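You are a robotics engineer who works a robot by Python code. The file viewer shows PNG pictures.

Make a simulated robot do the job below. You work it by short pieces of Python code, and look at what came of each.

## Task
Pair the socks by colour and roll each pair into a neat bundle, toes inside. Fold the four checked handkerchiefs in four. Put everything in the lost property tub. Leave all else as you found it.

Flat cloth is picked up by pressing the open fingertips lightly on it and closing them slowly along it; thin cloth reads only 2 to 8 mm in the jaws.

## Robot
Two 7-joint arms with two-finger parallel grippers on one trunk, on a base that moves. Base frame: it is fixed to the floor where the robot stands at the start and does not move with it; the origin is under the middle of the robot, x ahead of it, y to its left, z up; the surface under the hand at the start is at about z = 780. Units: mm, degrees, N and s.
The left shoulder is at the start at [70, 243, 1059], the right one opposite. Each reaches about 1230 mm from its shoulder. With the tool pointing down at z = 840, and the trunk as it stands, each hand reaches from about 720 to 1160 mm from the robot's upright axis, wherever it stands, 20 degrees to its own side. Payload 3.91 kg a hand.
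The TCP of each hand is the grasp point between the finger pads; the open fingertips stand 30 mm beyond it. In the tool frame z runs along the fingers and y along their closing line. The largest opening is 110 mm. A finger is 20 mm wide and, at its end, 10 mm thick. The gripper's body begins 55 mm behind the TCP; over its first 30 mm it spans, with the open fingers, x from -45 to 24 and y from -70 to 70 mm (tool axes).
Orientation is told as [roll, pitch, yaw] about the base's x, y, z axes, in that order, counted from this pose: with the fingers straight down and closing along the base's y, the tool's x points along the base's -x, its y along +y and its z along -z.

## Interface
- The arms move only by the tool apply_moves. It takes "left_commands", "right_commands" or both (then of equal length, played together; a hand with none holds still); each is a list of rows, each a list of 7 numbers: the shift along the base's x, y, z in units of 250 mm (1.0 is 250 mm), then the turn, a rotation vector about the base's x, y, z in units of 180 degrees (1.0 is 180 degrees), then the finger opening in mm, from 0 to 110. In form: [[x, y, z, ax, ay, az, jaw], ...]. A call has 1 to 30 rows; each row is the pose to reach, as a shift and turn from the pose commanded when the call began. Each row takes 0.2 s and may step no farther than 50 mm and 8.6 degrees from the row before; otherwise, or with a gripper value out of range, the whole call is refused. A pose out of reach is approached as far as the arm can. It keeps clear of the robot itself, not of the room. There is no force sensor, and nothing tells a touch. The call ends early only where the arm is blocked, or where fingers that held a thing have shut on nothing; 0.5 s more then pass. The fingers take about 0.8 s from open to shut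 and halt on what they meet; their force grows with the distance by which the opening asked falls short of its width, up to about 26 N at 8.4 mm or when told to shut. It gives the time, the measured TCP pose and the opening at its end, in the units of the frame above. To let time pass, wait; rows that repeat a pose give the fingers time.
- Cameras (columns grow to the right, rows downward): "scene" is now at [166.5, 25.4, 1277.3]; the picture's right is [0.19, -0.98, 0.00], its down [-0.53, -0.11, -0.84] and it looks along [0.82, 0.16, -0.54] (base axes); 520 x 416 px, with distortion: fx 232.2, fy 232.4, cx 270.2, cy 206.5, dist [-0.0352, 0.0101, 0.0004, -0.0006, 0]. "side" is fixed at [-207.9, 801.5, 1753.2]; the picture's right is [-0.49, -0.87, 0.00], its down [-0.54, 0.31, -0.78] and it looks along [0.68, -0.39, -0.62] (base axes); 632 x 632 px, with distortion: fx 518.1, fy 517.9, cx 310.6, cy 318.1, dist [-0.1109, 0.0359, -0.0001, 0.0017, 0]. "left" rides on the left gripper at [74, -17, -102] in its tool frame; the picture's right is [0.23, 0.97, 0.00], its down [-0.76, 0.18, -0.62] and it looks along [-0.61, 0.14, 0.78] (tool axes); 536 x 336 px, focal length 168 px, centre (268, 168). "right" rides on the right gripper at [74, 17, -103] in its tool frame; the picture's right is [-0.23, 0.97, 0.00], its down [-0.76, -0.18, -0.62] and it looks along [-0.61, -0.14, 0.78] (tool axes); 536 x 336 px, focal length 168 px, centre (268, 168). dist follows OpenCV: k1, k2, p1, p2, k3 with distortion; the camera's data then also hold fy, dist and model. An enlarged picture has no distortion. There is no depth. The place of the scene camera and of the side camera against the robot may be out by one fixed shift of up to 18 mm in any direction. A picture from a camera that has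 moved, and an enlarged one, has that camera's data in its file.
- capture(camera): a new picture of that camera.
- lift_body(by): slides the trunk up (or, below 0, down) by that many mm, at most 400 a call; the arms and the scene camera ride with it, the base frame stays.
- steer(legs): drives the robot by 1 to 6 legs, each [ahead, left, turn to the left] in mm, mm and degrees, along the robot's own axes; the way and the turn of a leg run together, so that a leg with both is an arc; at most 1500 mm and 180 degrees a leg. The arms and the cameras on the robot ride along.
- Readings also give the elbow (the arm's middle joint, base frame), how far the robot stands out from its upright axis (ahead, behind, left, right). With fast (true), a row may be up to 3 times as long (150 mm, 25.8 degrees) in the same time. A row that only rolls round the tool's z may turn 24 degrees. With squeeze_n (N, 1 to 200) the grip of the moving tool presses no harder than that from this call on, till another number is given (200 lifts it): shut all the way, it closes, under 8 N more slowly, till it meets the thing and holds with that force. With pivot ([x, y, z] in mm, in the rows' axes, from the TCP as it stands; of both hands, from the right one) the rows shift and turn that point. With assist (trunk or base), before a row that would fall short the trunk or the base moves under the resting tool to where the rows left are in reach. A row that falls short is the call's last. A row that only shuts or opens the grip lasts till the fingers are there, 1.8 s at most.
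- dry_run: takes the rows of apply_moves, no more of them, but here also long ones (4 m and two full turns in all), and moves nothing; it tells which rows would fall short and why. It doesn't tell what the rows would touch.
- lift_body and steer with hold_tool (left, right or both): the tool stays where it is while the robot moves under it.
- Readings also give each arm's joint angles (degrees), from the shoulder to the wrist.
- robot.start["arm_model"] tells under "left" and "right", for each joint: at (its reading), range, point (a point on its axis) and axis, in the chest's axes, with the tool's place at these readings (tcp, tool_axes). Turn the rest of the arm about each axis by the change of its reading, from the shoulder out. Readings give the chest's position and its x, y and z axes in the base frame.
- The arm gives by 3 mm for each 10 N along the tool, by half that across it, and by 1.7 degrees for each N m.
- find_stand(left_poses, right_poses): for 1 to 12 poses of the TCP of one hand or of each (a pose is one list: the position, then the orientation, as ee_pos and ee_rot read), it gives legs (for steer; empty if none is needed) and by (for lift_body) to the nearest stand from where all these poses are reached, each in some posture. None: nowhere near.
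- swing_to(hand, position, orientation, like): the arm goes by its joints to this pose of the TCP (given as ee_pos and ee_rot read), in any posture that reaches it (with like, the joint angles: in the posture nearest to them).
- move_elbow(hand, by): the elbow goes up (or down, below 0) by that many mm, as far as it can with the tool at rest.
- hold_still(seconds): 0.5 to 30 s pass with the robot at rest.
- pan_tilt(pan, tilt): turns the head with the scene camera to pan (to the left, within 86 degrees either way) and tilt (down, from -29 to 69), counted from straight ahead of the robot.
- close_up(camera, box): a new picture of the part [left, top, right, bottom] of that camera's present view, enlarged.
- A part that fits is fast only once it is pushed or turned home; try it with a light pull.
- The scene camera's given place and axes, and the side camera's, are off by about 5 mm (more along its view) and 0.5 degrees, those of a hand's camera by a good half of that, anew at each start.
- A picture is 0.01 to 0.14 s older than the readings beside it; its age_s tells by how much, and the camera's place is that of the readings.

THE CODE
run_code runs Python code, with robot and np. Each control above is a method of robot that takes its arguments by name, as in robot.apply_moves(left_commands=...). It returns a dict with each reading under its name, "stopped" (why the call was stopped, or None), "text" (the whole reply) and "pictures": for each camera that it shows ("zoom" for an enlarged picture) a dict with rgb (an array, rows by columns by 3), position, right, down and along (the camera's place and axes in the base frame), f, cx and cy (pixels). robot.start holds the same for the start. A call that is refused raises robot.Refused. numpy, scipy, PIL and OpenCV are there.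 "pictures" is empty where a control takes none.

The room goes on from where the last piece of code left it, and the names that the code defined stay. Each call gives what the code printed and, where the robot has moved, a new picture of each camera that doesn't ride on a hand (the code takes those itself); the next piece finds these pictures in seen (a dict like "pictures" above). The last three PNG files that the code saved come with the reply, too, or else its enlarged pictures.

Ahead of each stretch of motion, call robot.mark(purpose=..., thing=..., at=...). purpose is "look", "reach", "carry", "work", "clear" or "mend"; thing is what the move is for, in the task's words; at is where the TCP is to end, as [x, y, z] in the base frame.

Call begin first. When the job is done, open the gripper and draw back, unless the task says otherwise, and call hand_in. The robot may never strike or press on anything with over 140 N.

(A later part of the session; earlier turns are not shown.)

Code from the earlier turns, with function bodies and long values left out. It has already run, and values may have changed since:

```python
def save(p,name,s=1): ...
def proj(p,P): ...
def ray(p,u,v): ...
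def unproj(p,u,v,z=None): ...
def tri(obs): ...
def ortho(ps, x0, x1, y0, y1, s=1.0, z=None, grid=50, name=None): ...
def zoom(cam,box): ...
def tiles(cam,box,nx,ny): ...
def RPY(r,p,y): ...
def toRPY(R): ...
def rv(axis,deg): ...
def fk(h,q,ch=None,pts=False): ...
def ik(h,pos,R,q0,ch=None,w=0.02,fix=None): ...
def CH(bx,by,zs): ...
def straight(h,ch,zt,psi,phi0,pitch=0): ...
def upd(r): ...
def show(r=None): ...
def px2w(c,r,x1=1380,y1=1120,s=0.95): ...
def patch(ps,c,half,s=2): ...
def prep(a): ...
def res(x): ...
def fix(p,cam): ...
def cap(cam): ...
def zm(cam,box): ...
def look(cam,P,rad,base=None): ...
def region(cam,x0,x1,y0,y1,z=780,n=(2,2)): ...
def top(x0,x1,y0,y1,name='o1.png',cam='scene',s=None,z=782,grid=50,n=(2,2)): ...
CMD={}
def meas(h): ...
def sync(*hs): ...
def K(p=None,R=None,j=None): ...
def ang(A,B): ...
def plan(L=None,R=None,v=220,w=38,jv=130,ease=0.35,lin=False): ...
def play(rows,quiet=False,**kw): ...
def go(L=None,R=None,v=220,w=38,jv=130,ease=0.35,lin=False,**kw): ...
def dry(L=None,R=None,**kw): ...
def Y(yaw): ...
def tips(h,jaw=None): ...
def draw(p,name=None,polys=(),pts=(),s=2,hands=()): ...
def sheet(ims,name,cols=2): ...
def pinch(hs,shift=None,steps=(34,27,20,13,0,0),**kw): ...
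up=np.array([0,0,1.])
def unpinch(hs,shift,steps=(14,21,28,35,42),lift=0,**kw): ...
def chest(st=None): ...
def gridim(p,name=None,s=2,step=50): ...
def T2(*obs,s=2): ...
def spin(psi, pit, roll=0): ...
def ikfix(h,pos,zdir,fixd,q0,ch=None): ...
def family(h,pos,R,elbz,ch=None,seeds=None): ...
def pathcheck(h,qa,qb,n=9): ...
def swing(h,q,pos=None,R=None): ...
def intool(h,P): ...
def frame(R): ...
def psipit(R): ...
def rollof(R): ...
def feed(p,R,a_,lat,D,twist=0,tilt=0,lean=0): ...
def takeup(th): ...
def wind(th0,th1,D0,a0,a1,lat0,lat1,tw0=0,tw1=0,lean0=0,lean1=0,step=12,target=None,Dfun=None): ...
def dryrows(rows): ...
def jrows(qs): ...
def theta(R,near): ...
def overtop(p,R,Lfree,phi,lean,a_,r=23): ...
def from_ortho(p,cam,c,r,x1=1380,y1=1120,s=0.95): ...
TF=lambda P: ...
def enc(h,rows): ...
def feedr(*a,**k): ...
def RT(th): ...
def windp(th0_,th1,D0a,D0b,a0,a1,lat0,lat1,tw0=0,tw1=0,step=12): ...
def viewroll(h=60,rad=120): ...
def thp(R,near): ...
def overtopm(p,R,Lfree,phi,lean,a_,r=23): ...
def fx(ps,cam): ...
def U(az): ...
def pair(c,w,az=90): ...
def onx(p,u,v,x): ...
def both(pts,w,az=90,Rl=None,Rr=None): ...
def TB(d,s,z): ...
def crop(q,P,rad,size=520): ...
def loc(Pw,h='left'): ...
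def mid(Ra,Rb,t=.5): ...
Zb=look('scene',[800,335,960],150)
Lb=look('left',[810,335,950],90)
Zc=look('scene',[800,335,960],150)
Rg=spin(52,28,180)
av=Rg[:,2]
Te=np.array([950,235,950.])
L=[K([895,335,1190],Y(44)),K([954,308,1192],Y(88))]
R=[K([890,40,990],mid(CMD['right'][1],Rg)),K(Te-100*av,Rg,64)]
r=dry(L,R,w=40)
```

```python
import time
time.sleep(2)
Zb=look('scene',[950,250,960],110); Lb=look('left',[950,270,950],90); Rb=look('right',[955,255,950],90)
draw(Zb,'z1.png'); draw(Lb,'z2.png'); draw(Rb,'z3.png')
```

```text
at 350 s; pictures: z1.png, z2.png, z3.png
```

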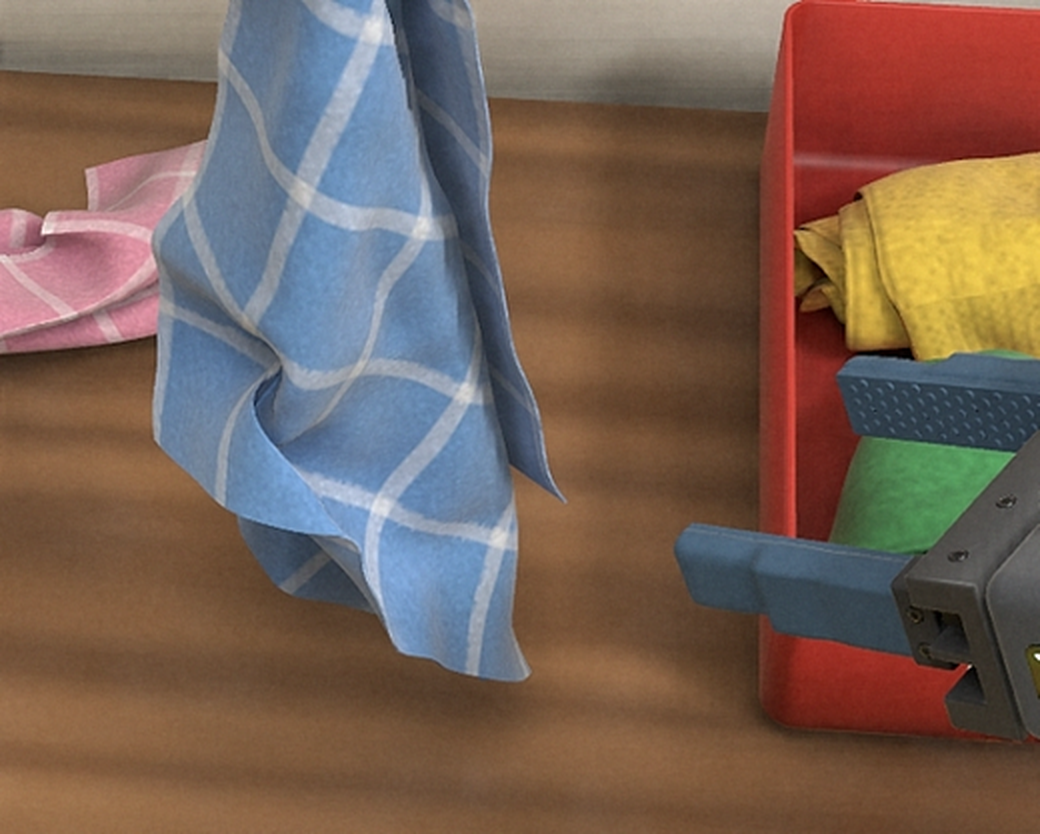

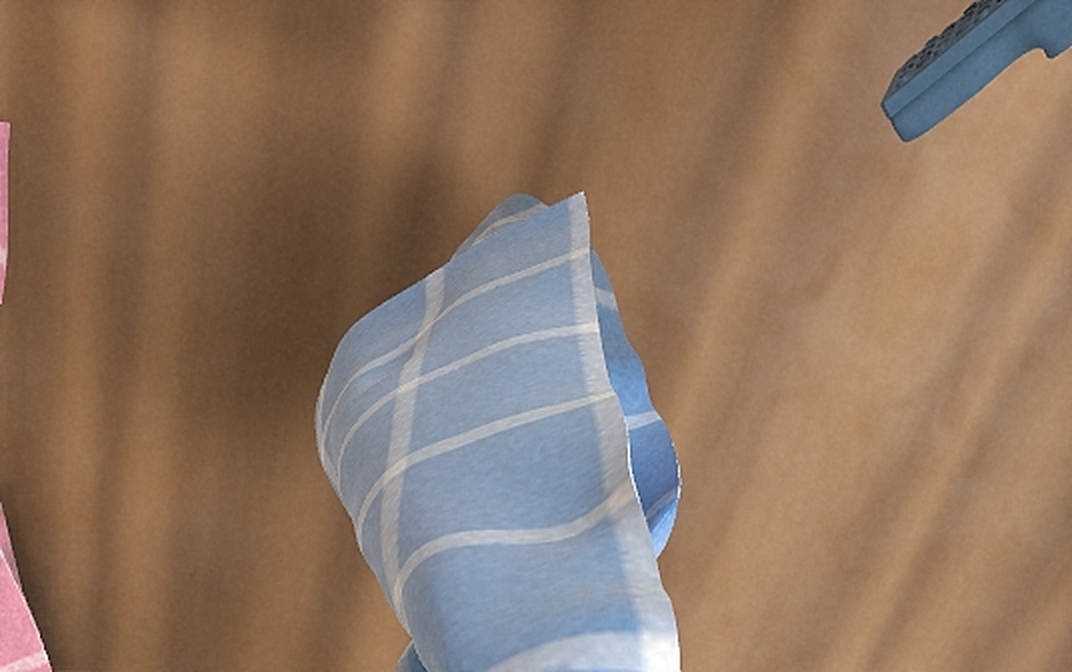

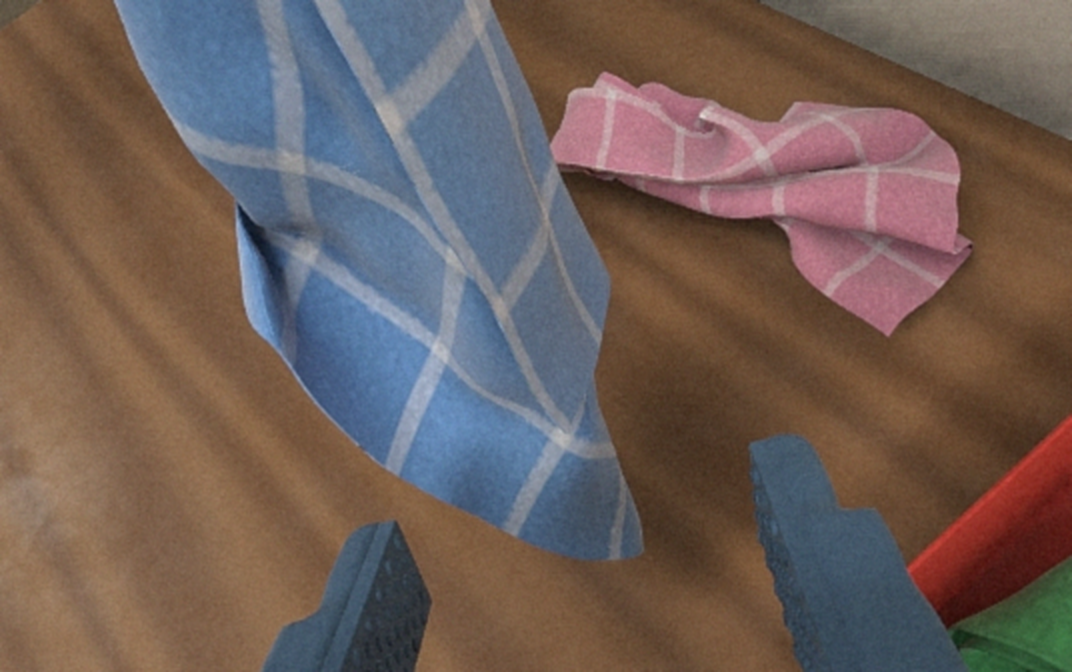

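```python
Tc,e=T2((Lb,583,192),(Zb,566,503),(Rb,566,440)); print(Tc,e)
print(T2((Lb,583,192),(Zb,566,503)))
e5,e=T2((Lb,583,252),(Rb,505,310)); print(e5,e)
s1,e=T2((Lb,436,270),(Rb,601,340)); print(s1,e)
print(T2((Lb,590,328),(Rb,395,130)))
print('inner', T2((Zb,500,540),(Rb,625,480)), T2((Zb,380,510),(Rb,440,350)),T2((Zb,470,390),(Rb,455,265)))
```

```text
[943.8 236.9 934.4] [0.6 0.8 1.2]
(array([944.3, 237. , 935. ]), array([0.3, 0.3]))
[944.7 247.9 973. ] [0.5 0.5]
[979.6 262.2 923.2] [0.2 0.2]
(array([ 942.9,  259.2, 1015.1]), array([0., 0.]))
inner (array([968.3, 250. , 882.4]), array([5.9, 5.9])) (array([940.9, 289.8, 936.1]), array([0.5, 0.5])) (array([946.3, 265.3, 977.6]), array([0.8, 0.8]))
at 350 s; pictures: none, as the robot has not moved
```

```python
Tc=np.array([944.1,237,934.7]); nz=lambda v:np.array(v,float)/np.linalg.norm(v)
hd=nz(e5-Tc); ed=nz(s1-Tc); n=nz(np.cross(hd,ed))
def frame(a,n,xhint):
    a=nz(a); y=nz(n-(n@a)*a); x=np.cross(y,a)
    if x@xhint<0: y=-y; x=-x
    return np.array([x,y,a]).T
av=spin(49,27)[:,2]; Rg=frame(av,n,up); nn=Rg[:,1]*np.sign(Rg[:,1]@n)
J=36.
G=Tc+13*hd+nn*(3.5-J/2)+av*(20-30)
kf=[K(G-45*av,Rg,J),K(G,Rg,J)]
print(G,toRPY(Rg),nn); r=dry(R=kf)
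if 'every row' in r['text']:
    go(R=kf[:1],v=80)
    Rb=look('right',Tc,60); draw(Rb,'z3.png',polys=[[q+45*av for q in pl] for pl in tips('right')],pts=[Tc,Tc+13*hd])
    Zb=look('scene',Tc,70); draw(Zb,'z1.png',polys=[[q+45*av for q in pl] for pl in tips('right')],pts=[Tc])
```

```text
[949.8 224.9 953.1] [  11.9   62.4 -117.6] [-0.8  0.6 -0.1]
4 rows: every row is in reach
R cmd [923.5 194.6 973.6] err [-0.  -0.3 -0.1] rot [11.7, 62.6, -117.9] jaw 35.9 q [35.8, 53.4, -63.4, 123.1, -151.8, 29.6, 23.2] t 351.6
at 353 s; pictures: scene, side, z3.png, z1.png
```

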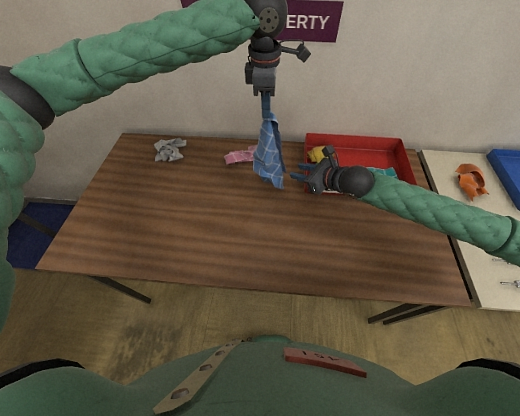

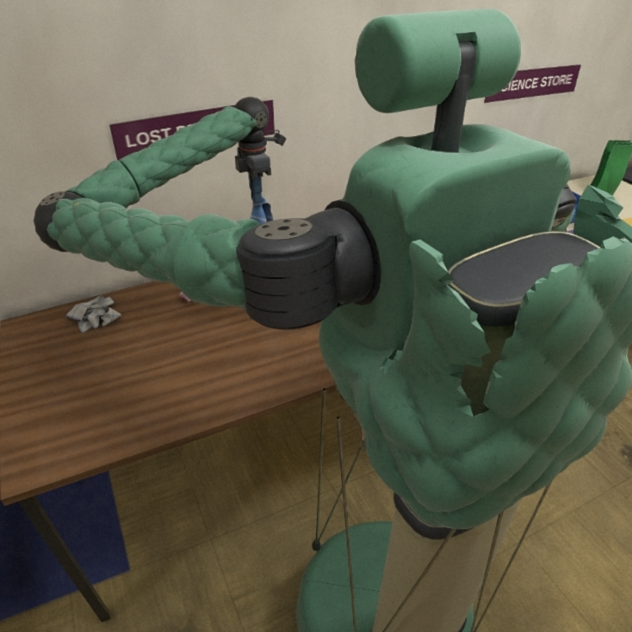

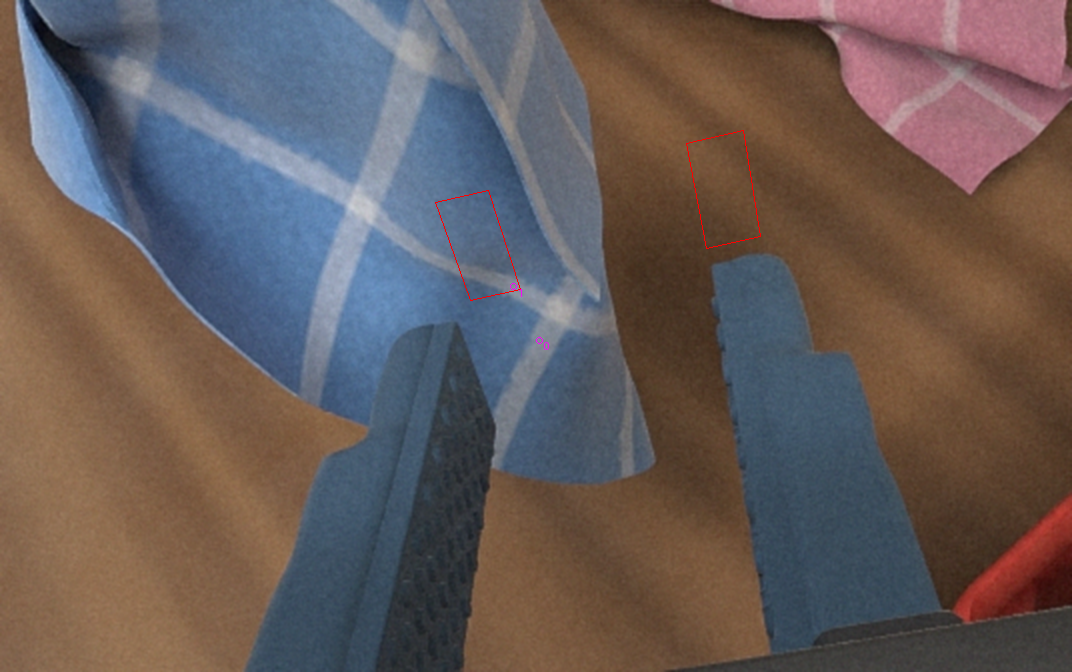

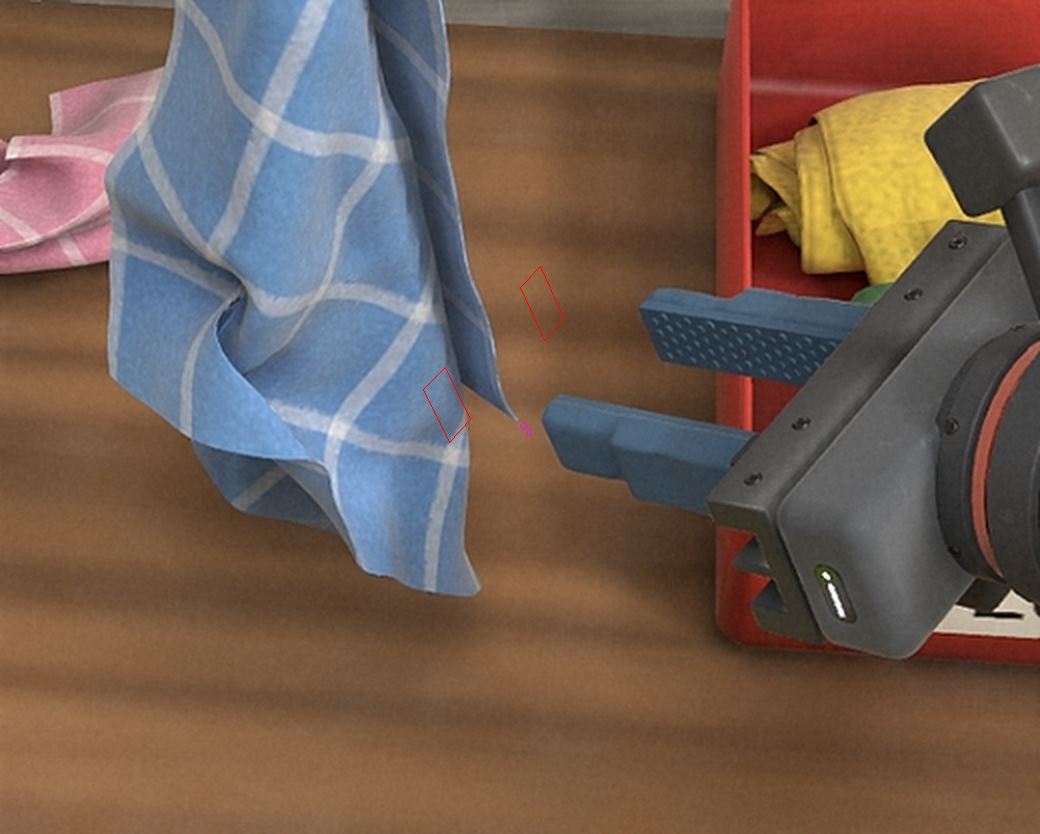

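```python
time.sleep(2)
Rb=look('right',Tc,60); Zb=look('scene',Tc,70); Lb=look('left',Tc,50); Rb2=look('right',Tc,60)
print(np.abs(Rb2['rgb'].astype(int)-Rb['rgb']).mean())
draw(Rb,'z3.png'); draw(Zb,'z1.png'); draw(Lb,'z2.png')
```

```text
9.91017013148543
at 353 s; pictures: z3.png, z1.png, z2.png
```

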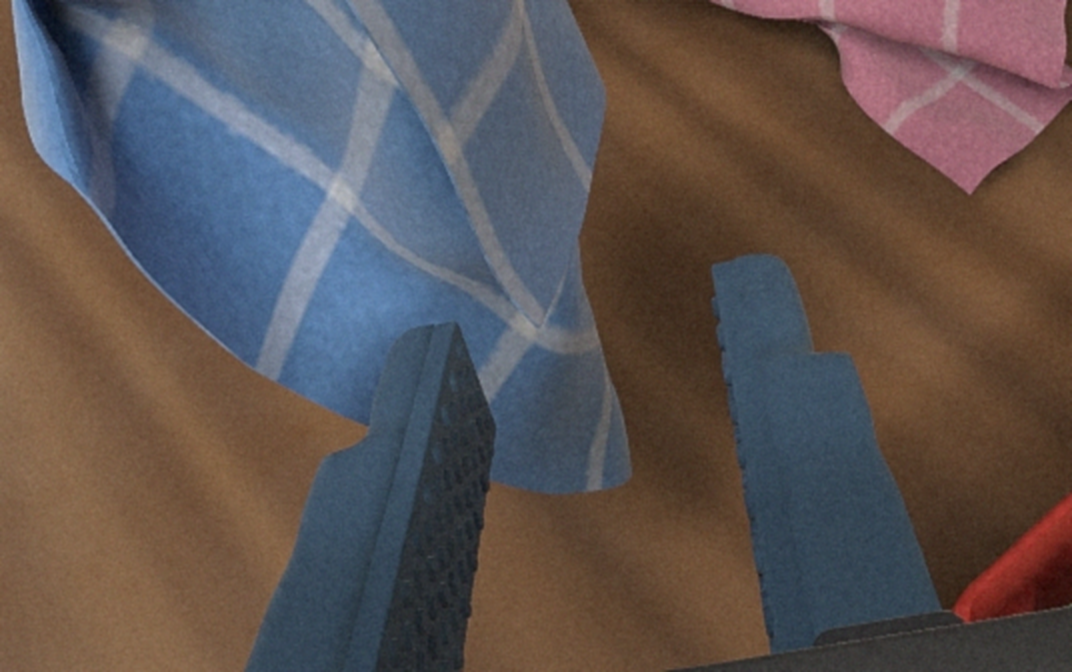

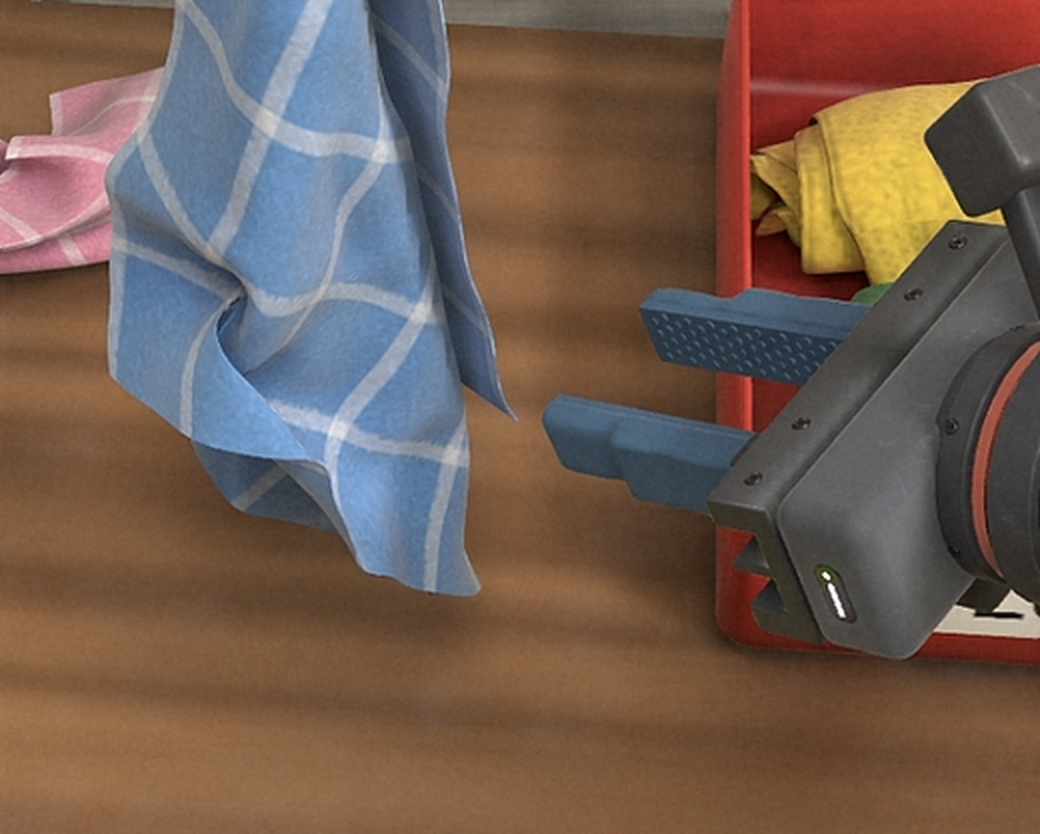

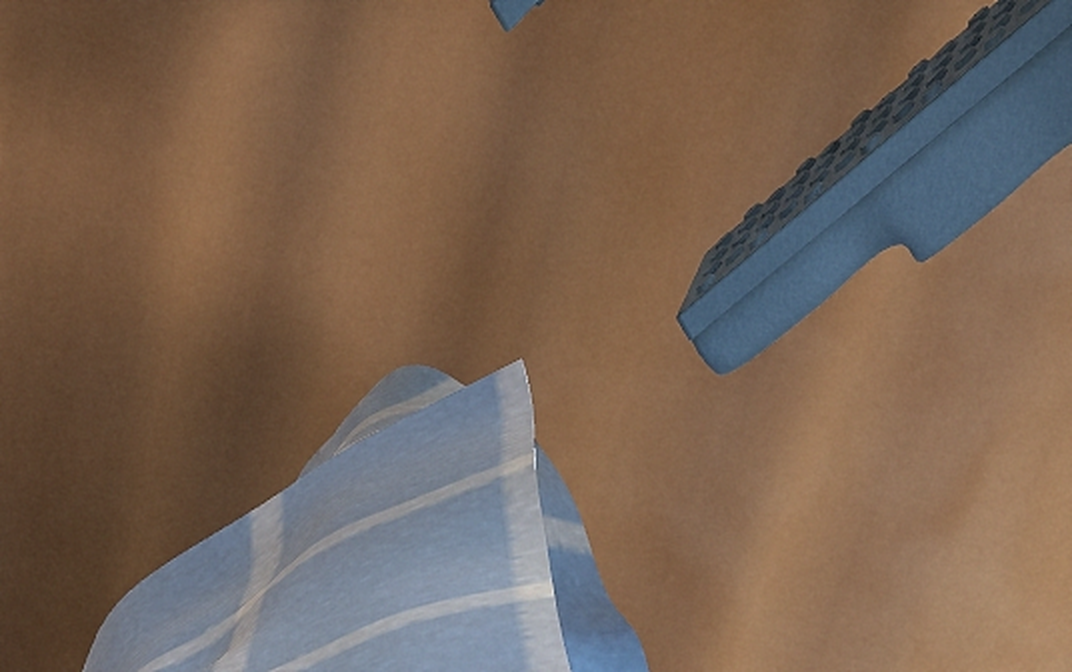

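```python
Tc2,e=T2((Lb,522,358),(Zb,516,420),(Rb,541,327)); print(Tc2,e)
if np.linalg.norm(Tc2-Tc)<8 and e.max()<3:
    Tc=Tc2
    G=Tc+13*hd+nn*(5-J/2)+av*(20-30)
    go(R=[K(G,Rg,J)],v=60)
    Rb=look('right',Tc,60); Zb=look('scene',Tc,70); Lb=look('left',Tc,50)
    draw(Rb,'z3.png'); draw(Zb,'z1.png'); draw(Lb,'z2.png')
```

```text
[946.4 239.1 934.5] [0.1 0.1 0.1]
R cmd [950.9 227.9 952.8] err [-0.2 -0.9  0.5] rot [11.7, 62.6, -117.9] jaw 35.9 q [37.2, 48.4, -64.9, 118.4, -152.7, 29.8, 22.7] t 354.6
at 355 s; pictures: scene, side, z3.png, z1.png, z2.png
```

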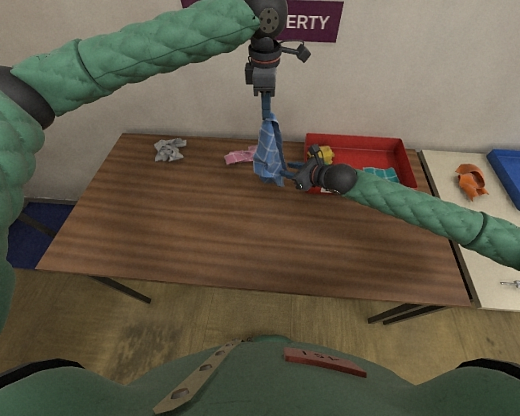

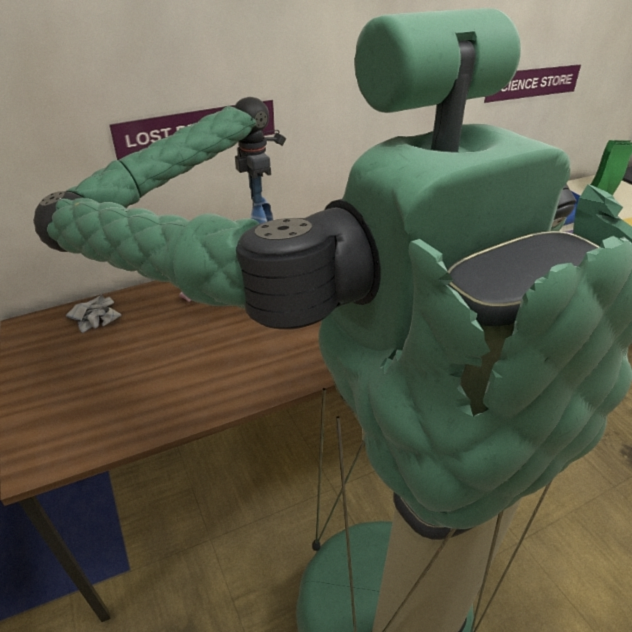

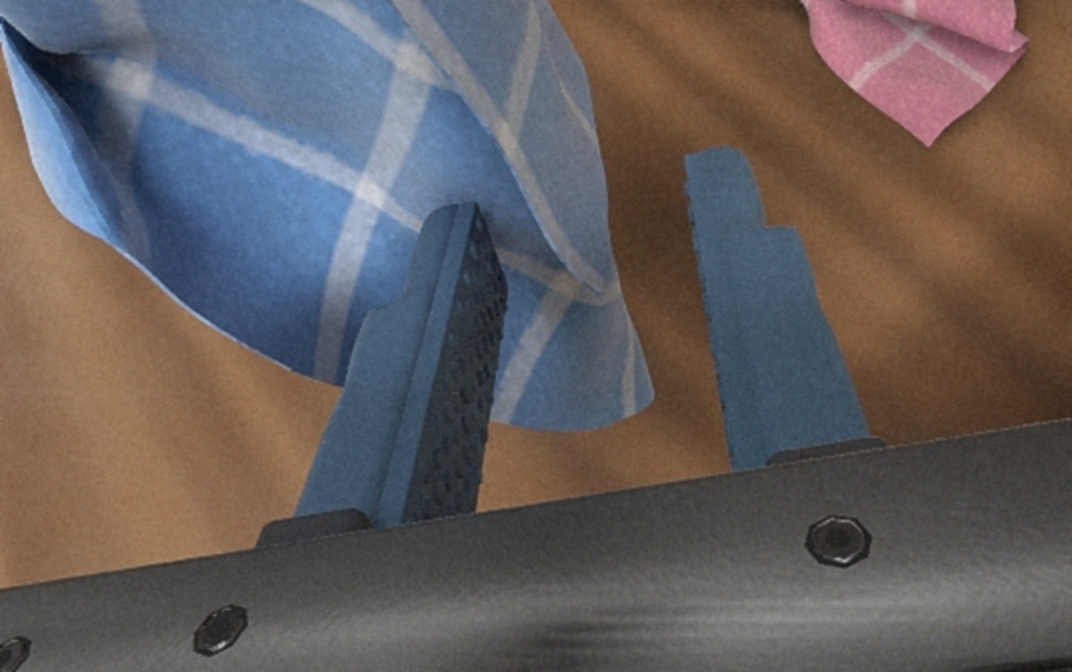

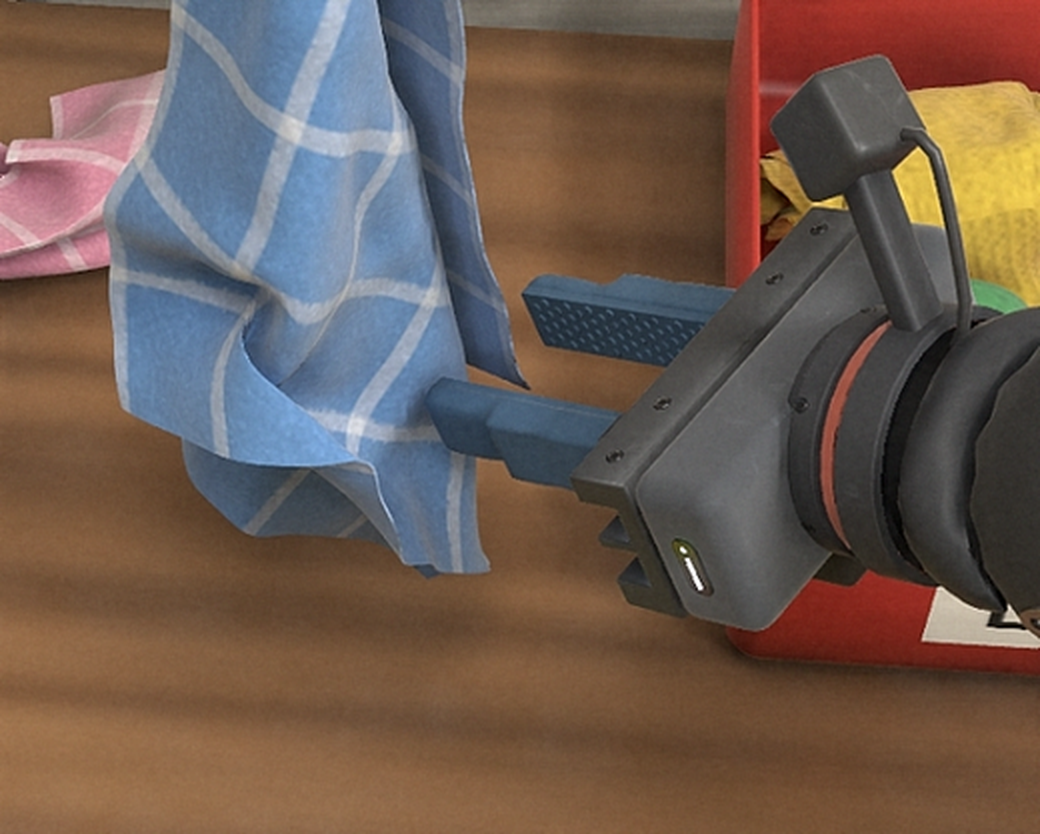

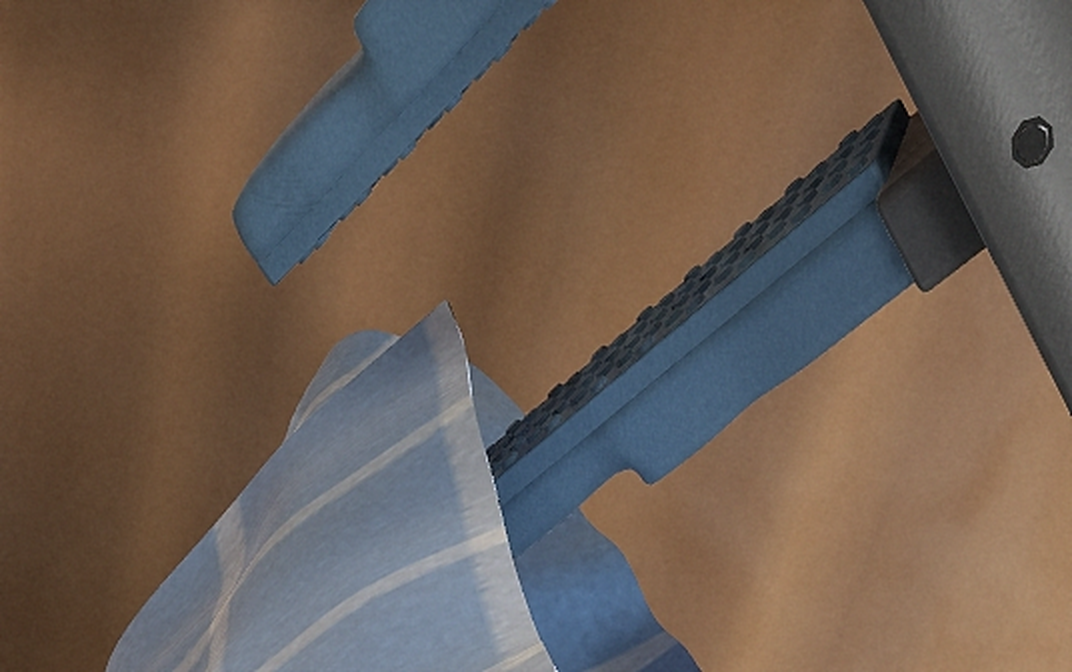

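```python
Tc2,e=T2((Lb,446,301),(Zb,530,388),(Rb,600,297)); print(Tc2,e,loc(Tc2,'right'))
X,e=T2((Lb,468,403),(Rb,503,140)); print(X,e,loc(X,'right'))
X,e=T2((Zb,432,297),(Rb,418,52)); print(X,e,loc(X,'right'))
X,e=T2((Zb,355,428),(Rb,370,192)); print(X,e,loc(X,'right'))
```

```text
[960.4 236.9 935.2] [0.6 0.5 0.9] [-9.9 -0.2 20.5]
[956.6 247.1 973.7] [0.1 0.1] [27.5 -5.8  7.8]
[957.4 266.5 976.5] [0.5 0.5] [ 38.1 -17.   20.1]
[944.9 287.  935.8] [0.1 0.1] [  7.6 -43.2  44.9]
at 355 s; pictures: none, as the robot has not moved
```

```python
p,R,j=CMD['right']
q=p+av*5-R[:,0]*1
robot.mark(purpose='work',thing='blue handkerchief',at=list(map(float,q)))
play({'right':[[p+av*1,R,26.],[p+av*3,R,16.],[q,R,14.],[q,R,0.],[q,R,0.]]})
Rb=look('right',Tc,60); Zb=look('scene',Tc,70); Lb=look('left',Tc,50)
draw(Rb,'z3.png'); draw(Zb,'z1.png'); draw(Lb,'z2.png')
```

```text
R cmd [953.6 230.8 949.6] err [ 0.3 -0.   0.1] rot [11.6, 62.3, -118.0] jaw 1.9 q [37.4, 47.8, -65.1, 117.7, -152.6, 30.1, 22.4] t 356.2
at 357 s; pictures: scene, side, z3.png, z1.png, z2.png
```

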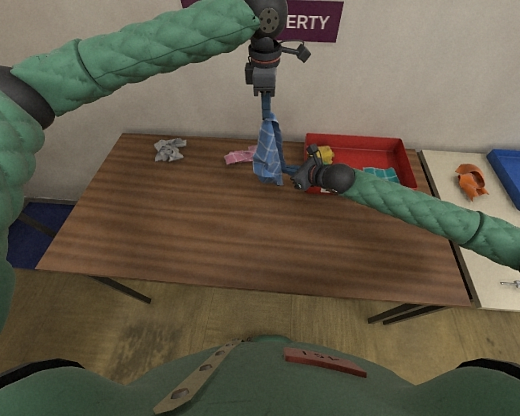

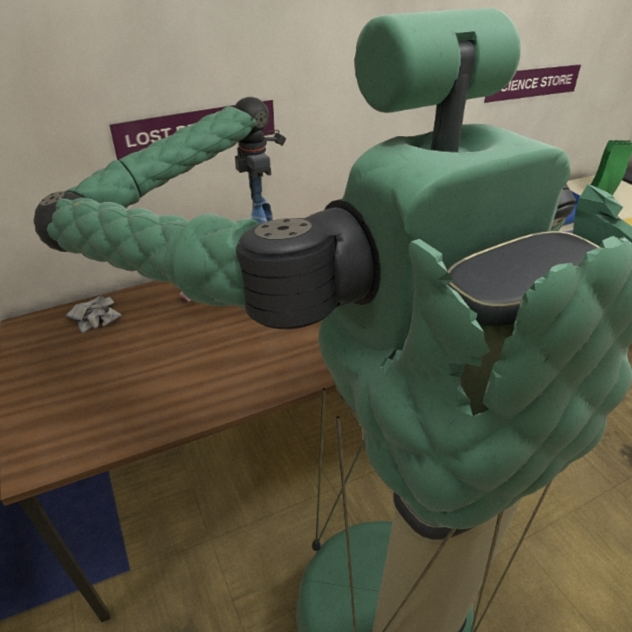

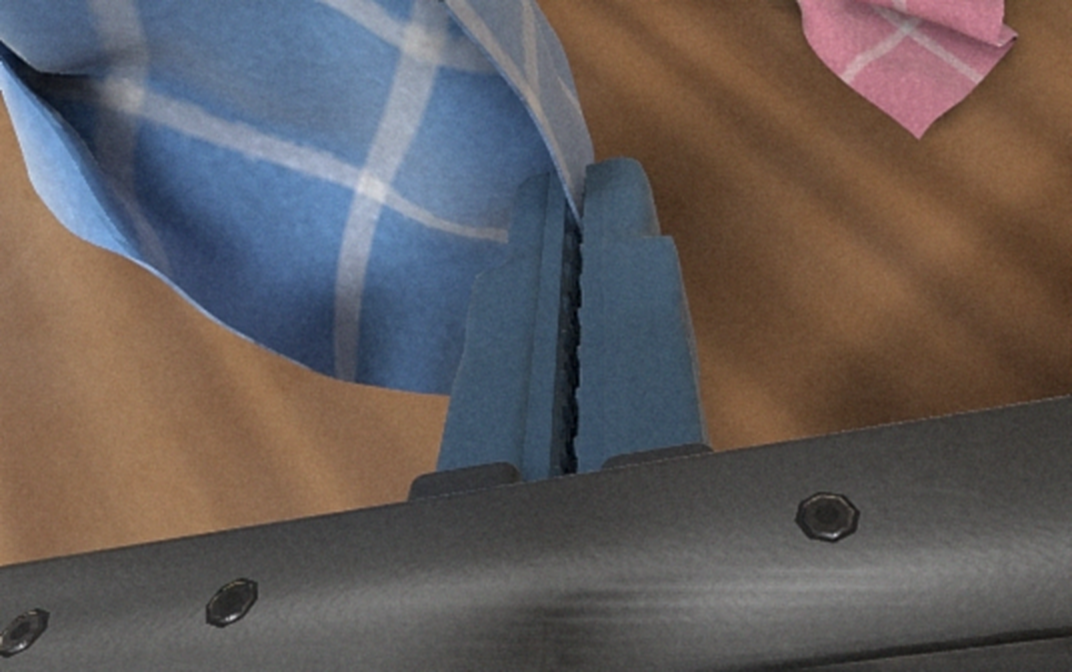

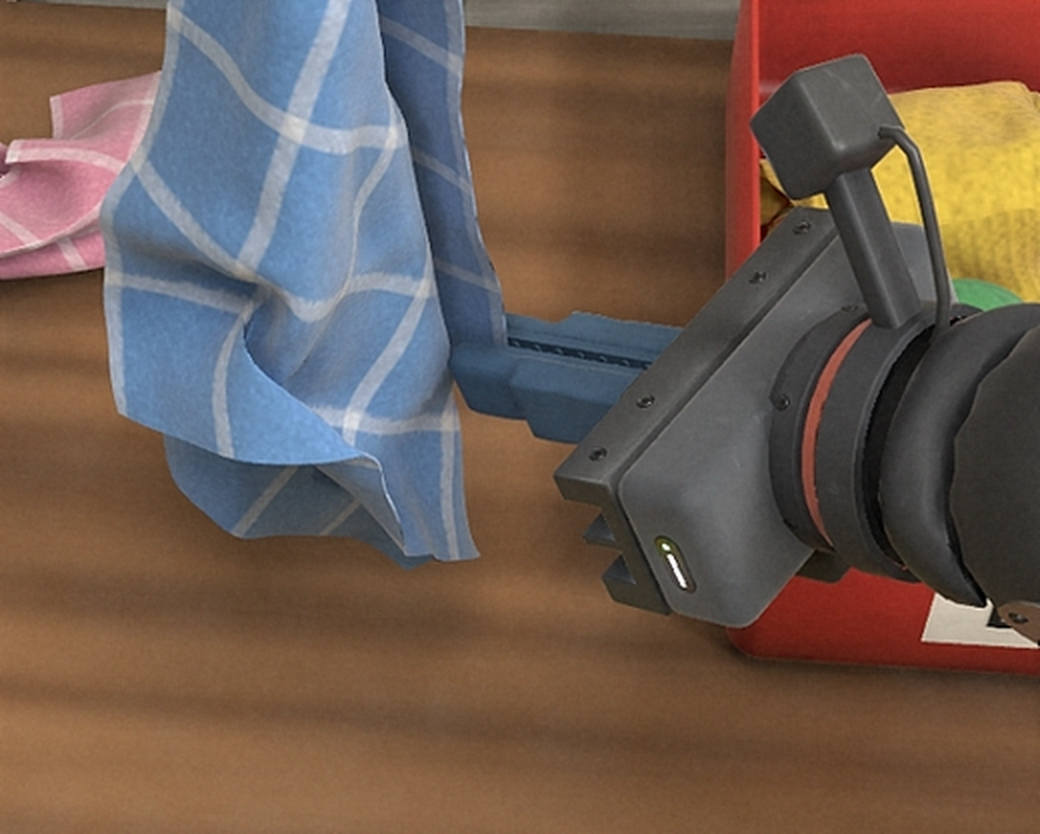

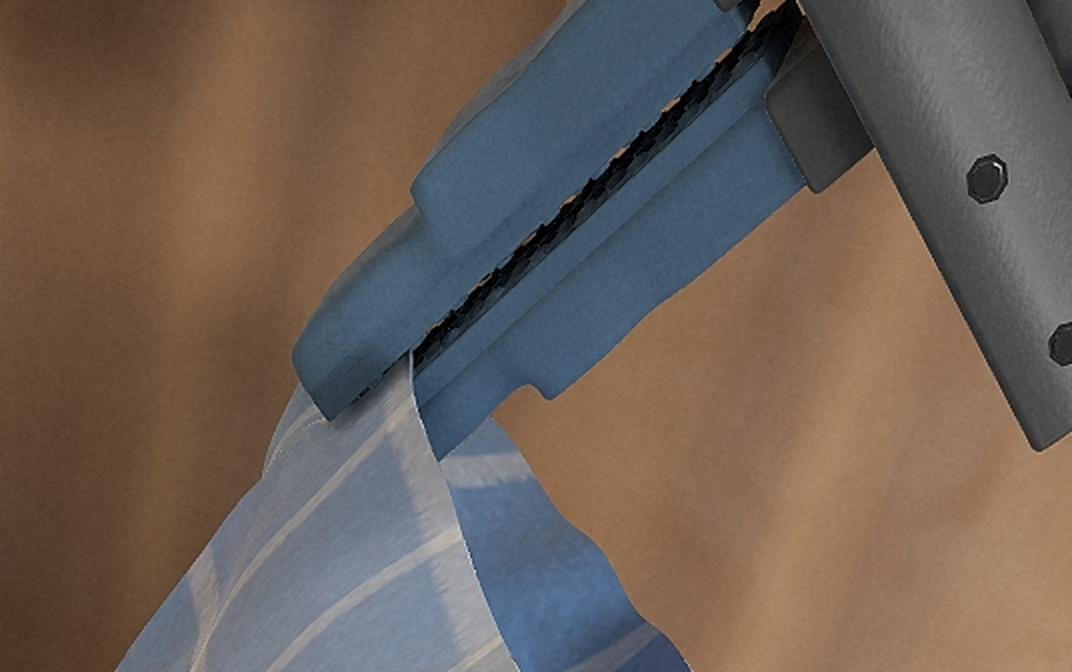

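```python
Rf=rv([1,0,0],-8)@Y(-90); print(Rf[:,2],Rf[:,0])
R0_=CMD['right'][1]
def tipK(t,R,j=None): return K(np.array(t,float)-30*R[:,2],R,j)
L=[K([905,365,1192],Y(88)),K([830,435,1155],Y(88)),K([750,478,1108],Y(89))]
R=[tipK([910,205,998],mid(R0_,Rf,.45)),tipK([832,202,1078],mid(R0_,Rf,.85)),tipK([750,230,1110],Rf)]
rows=plan(L,R,v=140,w=38,ease=0.6)
print([round(np.linalg.norm(a[0]+30*a[1][:,2]-b[0]-30*b[1][:,2])) for a,b in zip(rows['left'],rows['right'])])
r=dry(L,R,v=140,w=38,ease=0.6)
if 'every row' in r['text']:
    robot.mark(purpose='work',thing='blue handkerchief',at=[750,234,1140])
    play(rows)
    time.sleep(1)
    Zb=look('scene',[750,350,980],190); draw(Zb,'z1.png')
    sheet([draw(cap('left'),s=1.5),draw(cap('right'),s=1.5)],'z2.png',1)
```

```text
[ 0.  -0.1 -1. ] [-0.   1.  -0.1]
[233, 231, 229, 228, 229, 229, 228, 227, 228, 233, 240, 245, 248, 250, 250, 250]
16 rows: every row is in reach
L cmd [ 750.  478. 1108.] err [-1.7 -0.2  0.9] rot [0.0, -0.1, 88.8] jaw 8.9 q [71.8, 55.8, -79.4, 140.3, 79.6, -94.9, 171.2] t 361.2
R cmd [ 750.   234.2 1139.7] err [-0.5  0.2 -0. ] rot [0.0, -7.8, -90.0] jaw 1.9 q [83.7, 36.8, -88.3, 135.6, -94.3, 99.9, 9.4] t 361.2
at 362 s; pictures: scene, side, z1.png, z2.png
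```

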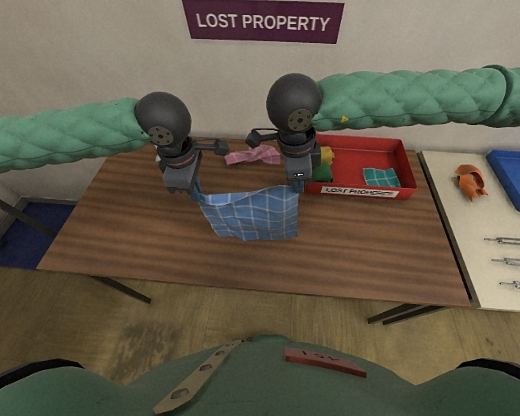

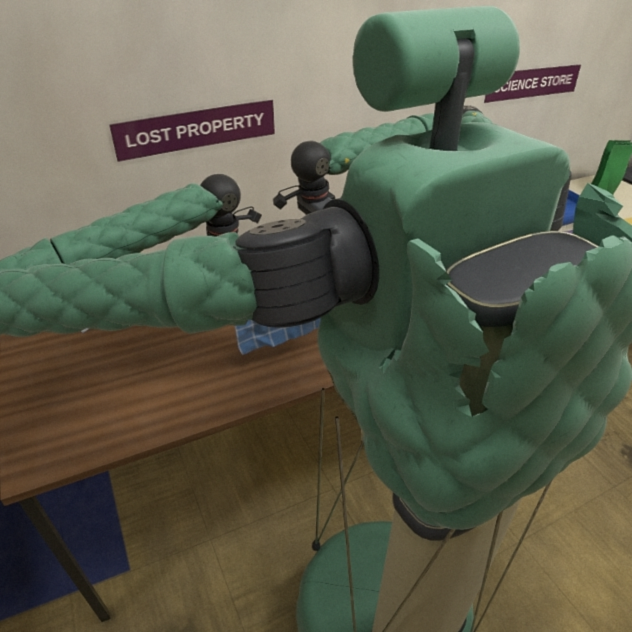

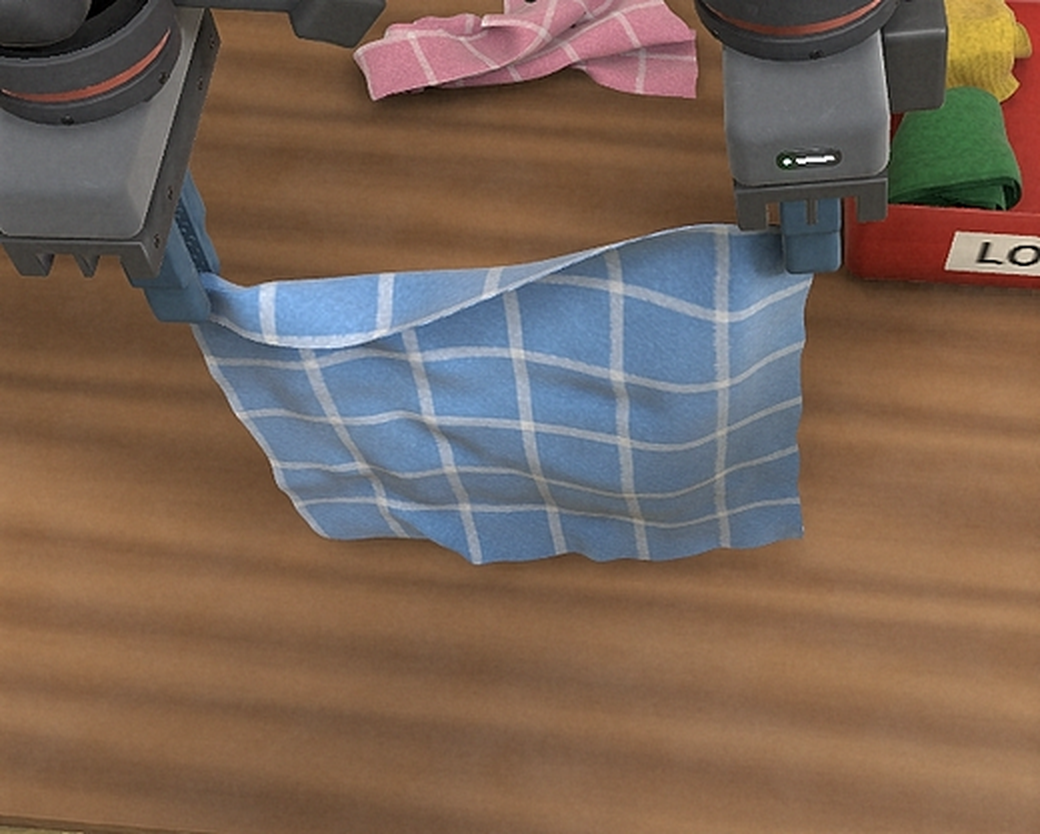

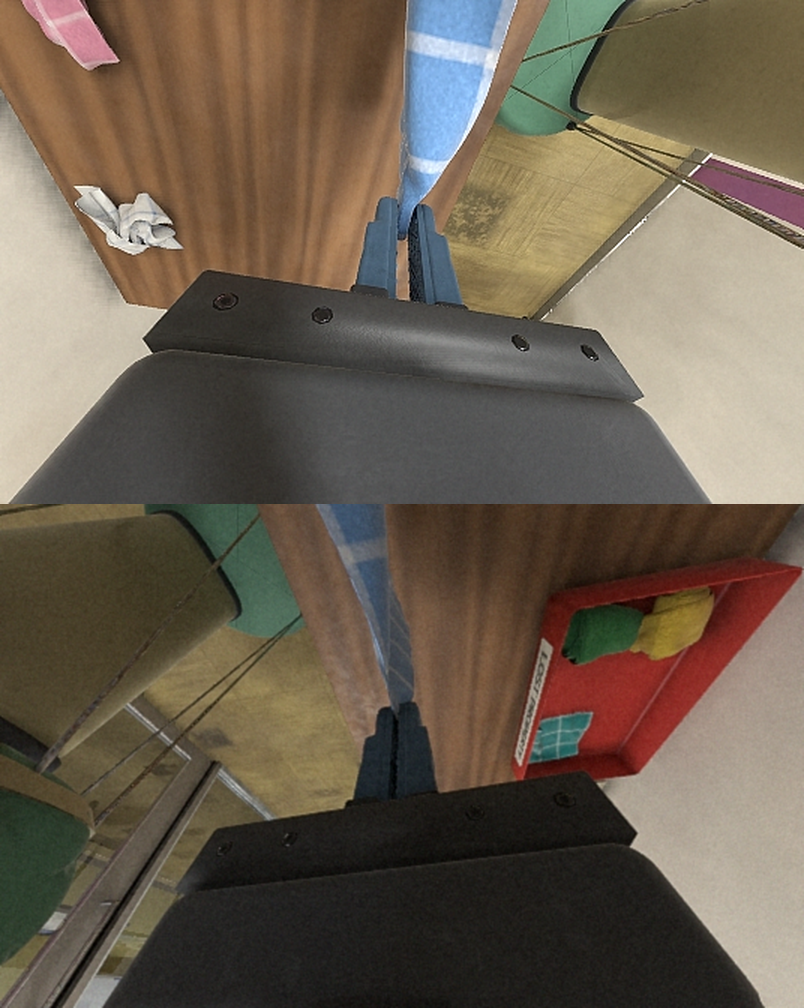

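```python
def lay(pts,yl,yr,dd,Rl,Rr):
    L=[];R=[]
    for x,z,ph in pts:
        u=np.array([np.sin(np.radians(ph)),0,-np.cos(np.radians(ph))])
        R.append(tipK([x,yr,z],Rr)); L.append(tipK(np.array([x,yl,z])+dd*u,Rl))
    return L,R
L,R=lay([(722,1080,0),(728,1045,0),(775,1005,-15),(850,945,-38),(935,875,-60),(1010,822,-78)],479,229,33,Y(82),Rf)
r=dry(L,R,v=150)
if 'every row' in r['text']:
    robot.mark(purpose='work',thing='blue handkerchief',at=[1010,233,852])
    go(L,R,v=150,ease=0.5)
    ps=top(680,1080,170,540,s=2.4,grid=20)
```

```text
17 rows: every row is in reach
L cmd [977.7 479.  845.1] err [-1.7 -0.3  0.3] rot [0.1, 0.1, 81.9] jaw 8.9 q [61.7, 42.7, -87.4, 100.7, 65.7, -77.5, 141.5] t 366.6
R cmd [1010.   233.2  851.7] err [-0.9 -0.1  0.2] rot [0.3, -8.0, -90.1] jaw 1.9 q [71.1, 28.7, -98.6, 93.0, -111.9, 80.9, -20.3] t 366.6
at 367 s; pictures: scene, side, o1.png
```

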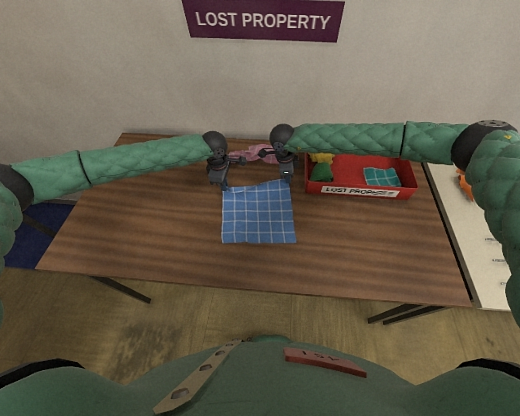

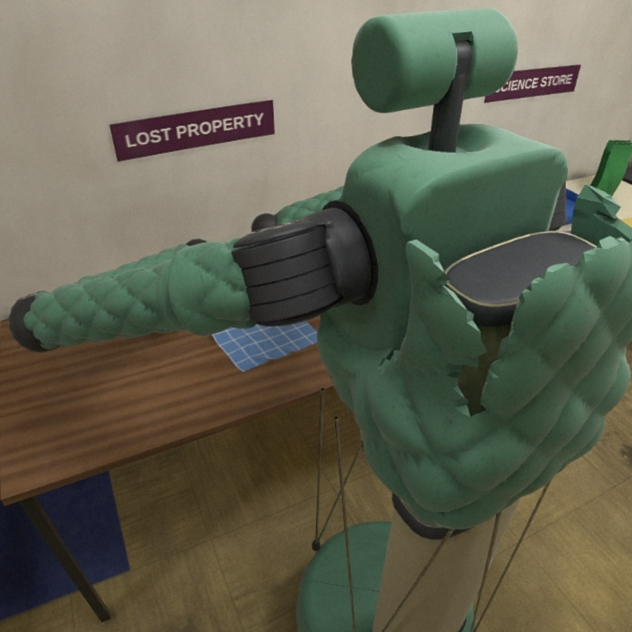

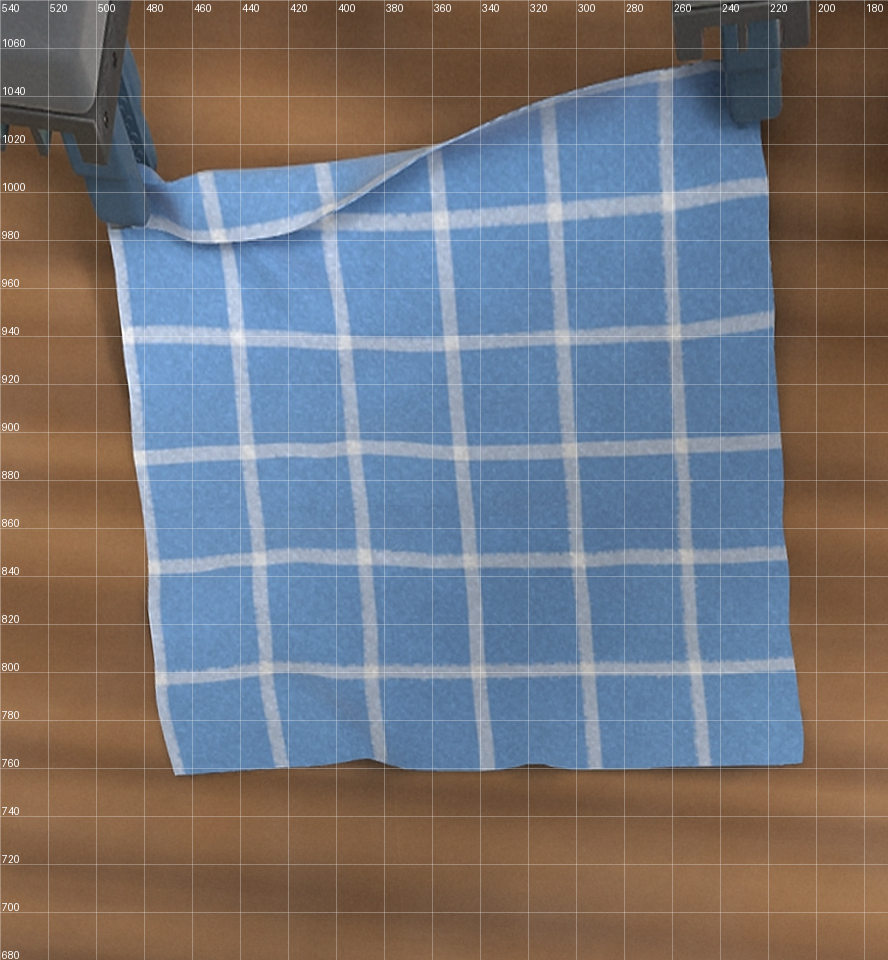

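```python
def Rtilt(t): return rv([0,1,0],-t)@Rf
print(Rtilt(30)[:,2])
L=[tipK([952,478,842],Y(83)),tipK([895,475,862],Y(84)),tipK([842,470,844],Y(85)),tipK([808,466,812],Y(86)),tipK([795,465,799],Y(86))]
R=[tipK([977,227,866],Rtilt(3)),tipK([897,223,896],Rtilt(12)),tipK([822,218,868],Rtilt(22)),tipK([783,214,818],Rtilt(30)),tipK([773,213,799],Rtilt(32))]
r=dry(L,R,v=120)
if 'every row' in r['text']:
    robot.mark(purpose='work',thing='blue handkerchief',at=[757,217,824])
    go(L,R,v=[130,130,120,100,60],ease=0.5)
    ps=top(700,960,170,540,s=3,grid=20)
    Lb=look('left',[790,450,785],70); Rb=look('right',[775,225,785],70)
    draw(Lb,'z1.png',s=1.7); draw(Rb,'z2.png',s=1.7)
```

```text
[ 0.5 -0.1 -0.9]
16 rows: every row is in reach
L cmd [795. 465. 829.] err [-1.8 -0.2  0. ] rot [0.2, 0.0, 85.8] jaw 8.9 q [54.3, 49.3, -90.6, 120.8, 55.1, -78.9, 160.3] t 371.1
R cmd [757.3 217.2 824.2] err [0.1 0.3 0. ] rot [32.5, -6.9, -94.5] jaw 1.9 q [62.3, 34.9, -113.4, 126.9, -162.3, 92.7, 18.9] t 371.1
at 371 s; pictures: scene, side, o1.png, z1.png, z2.png
```

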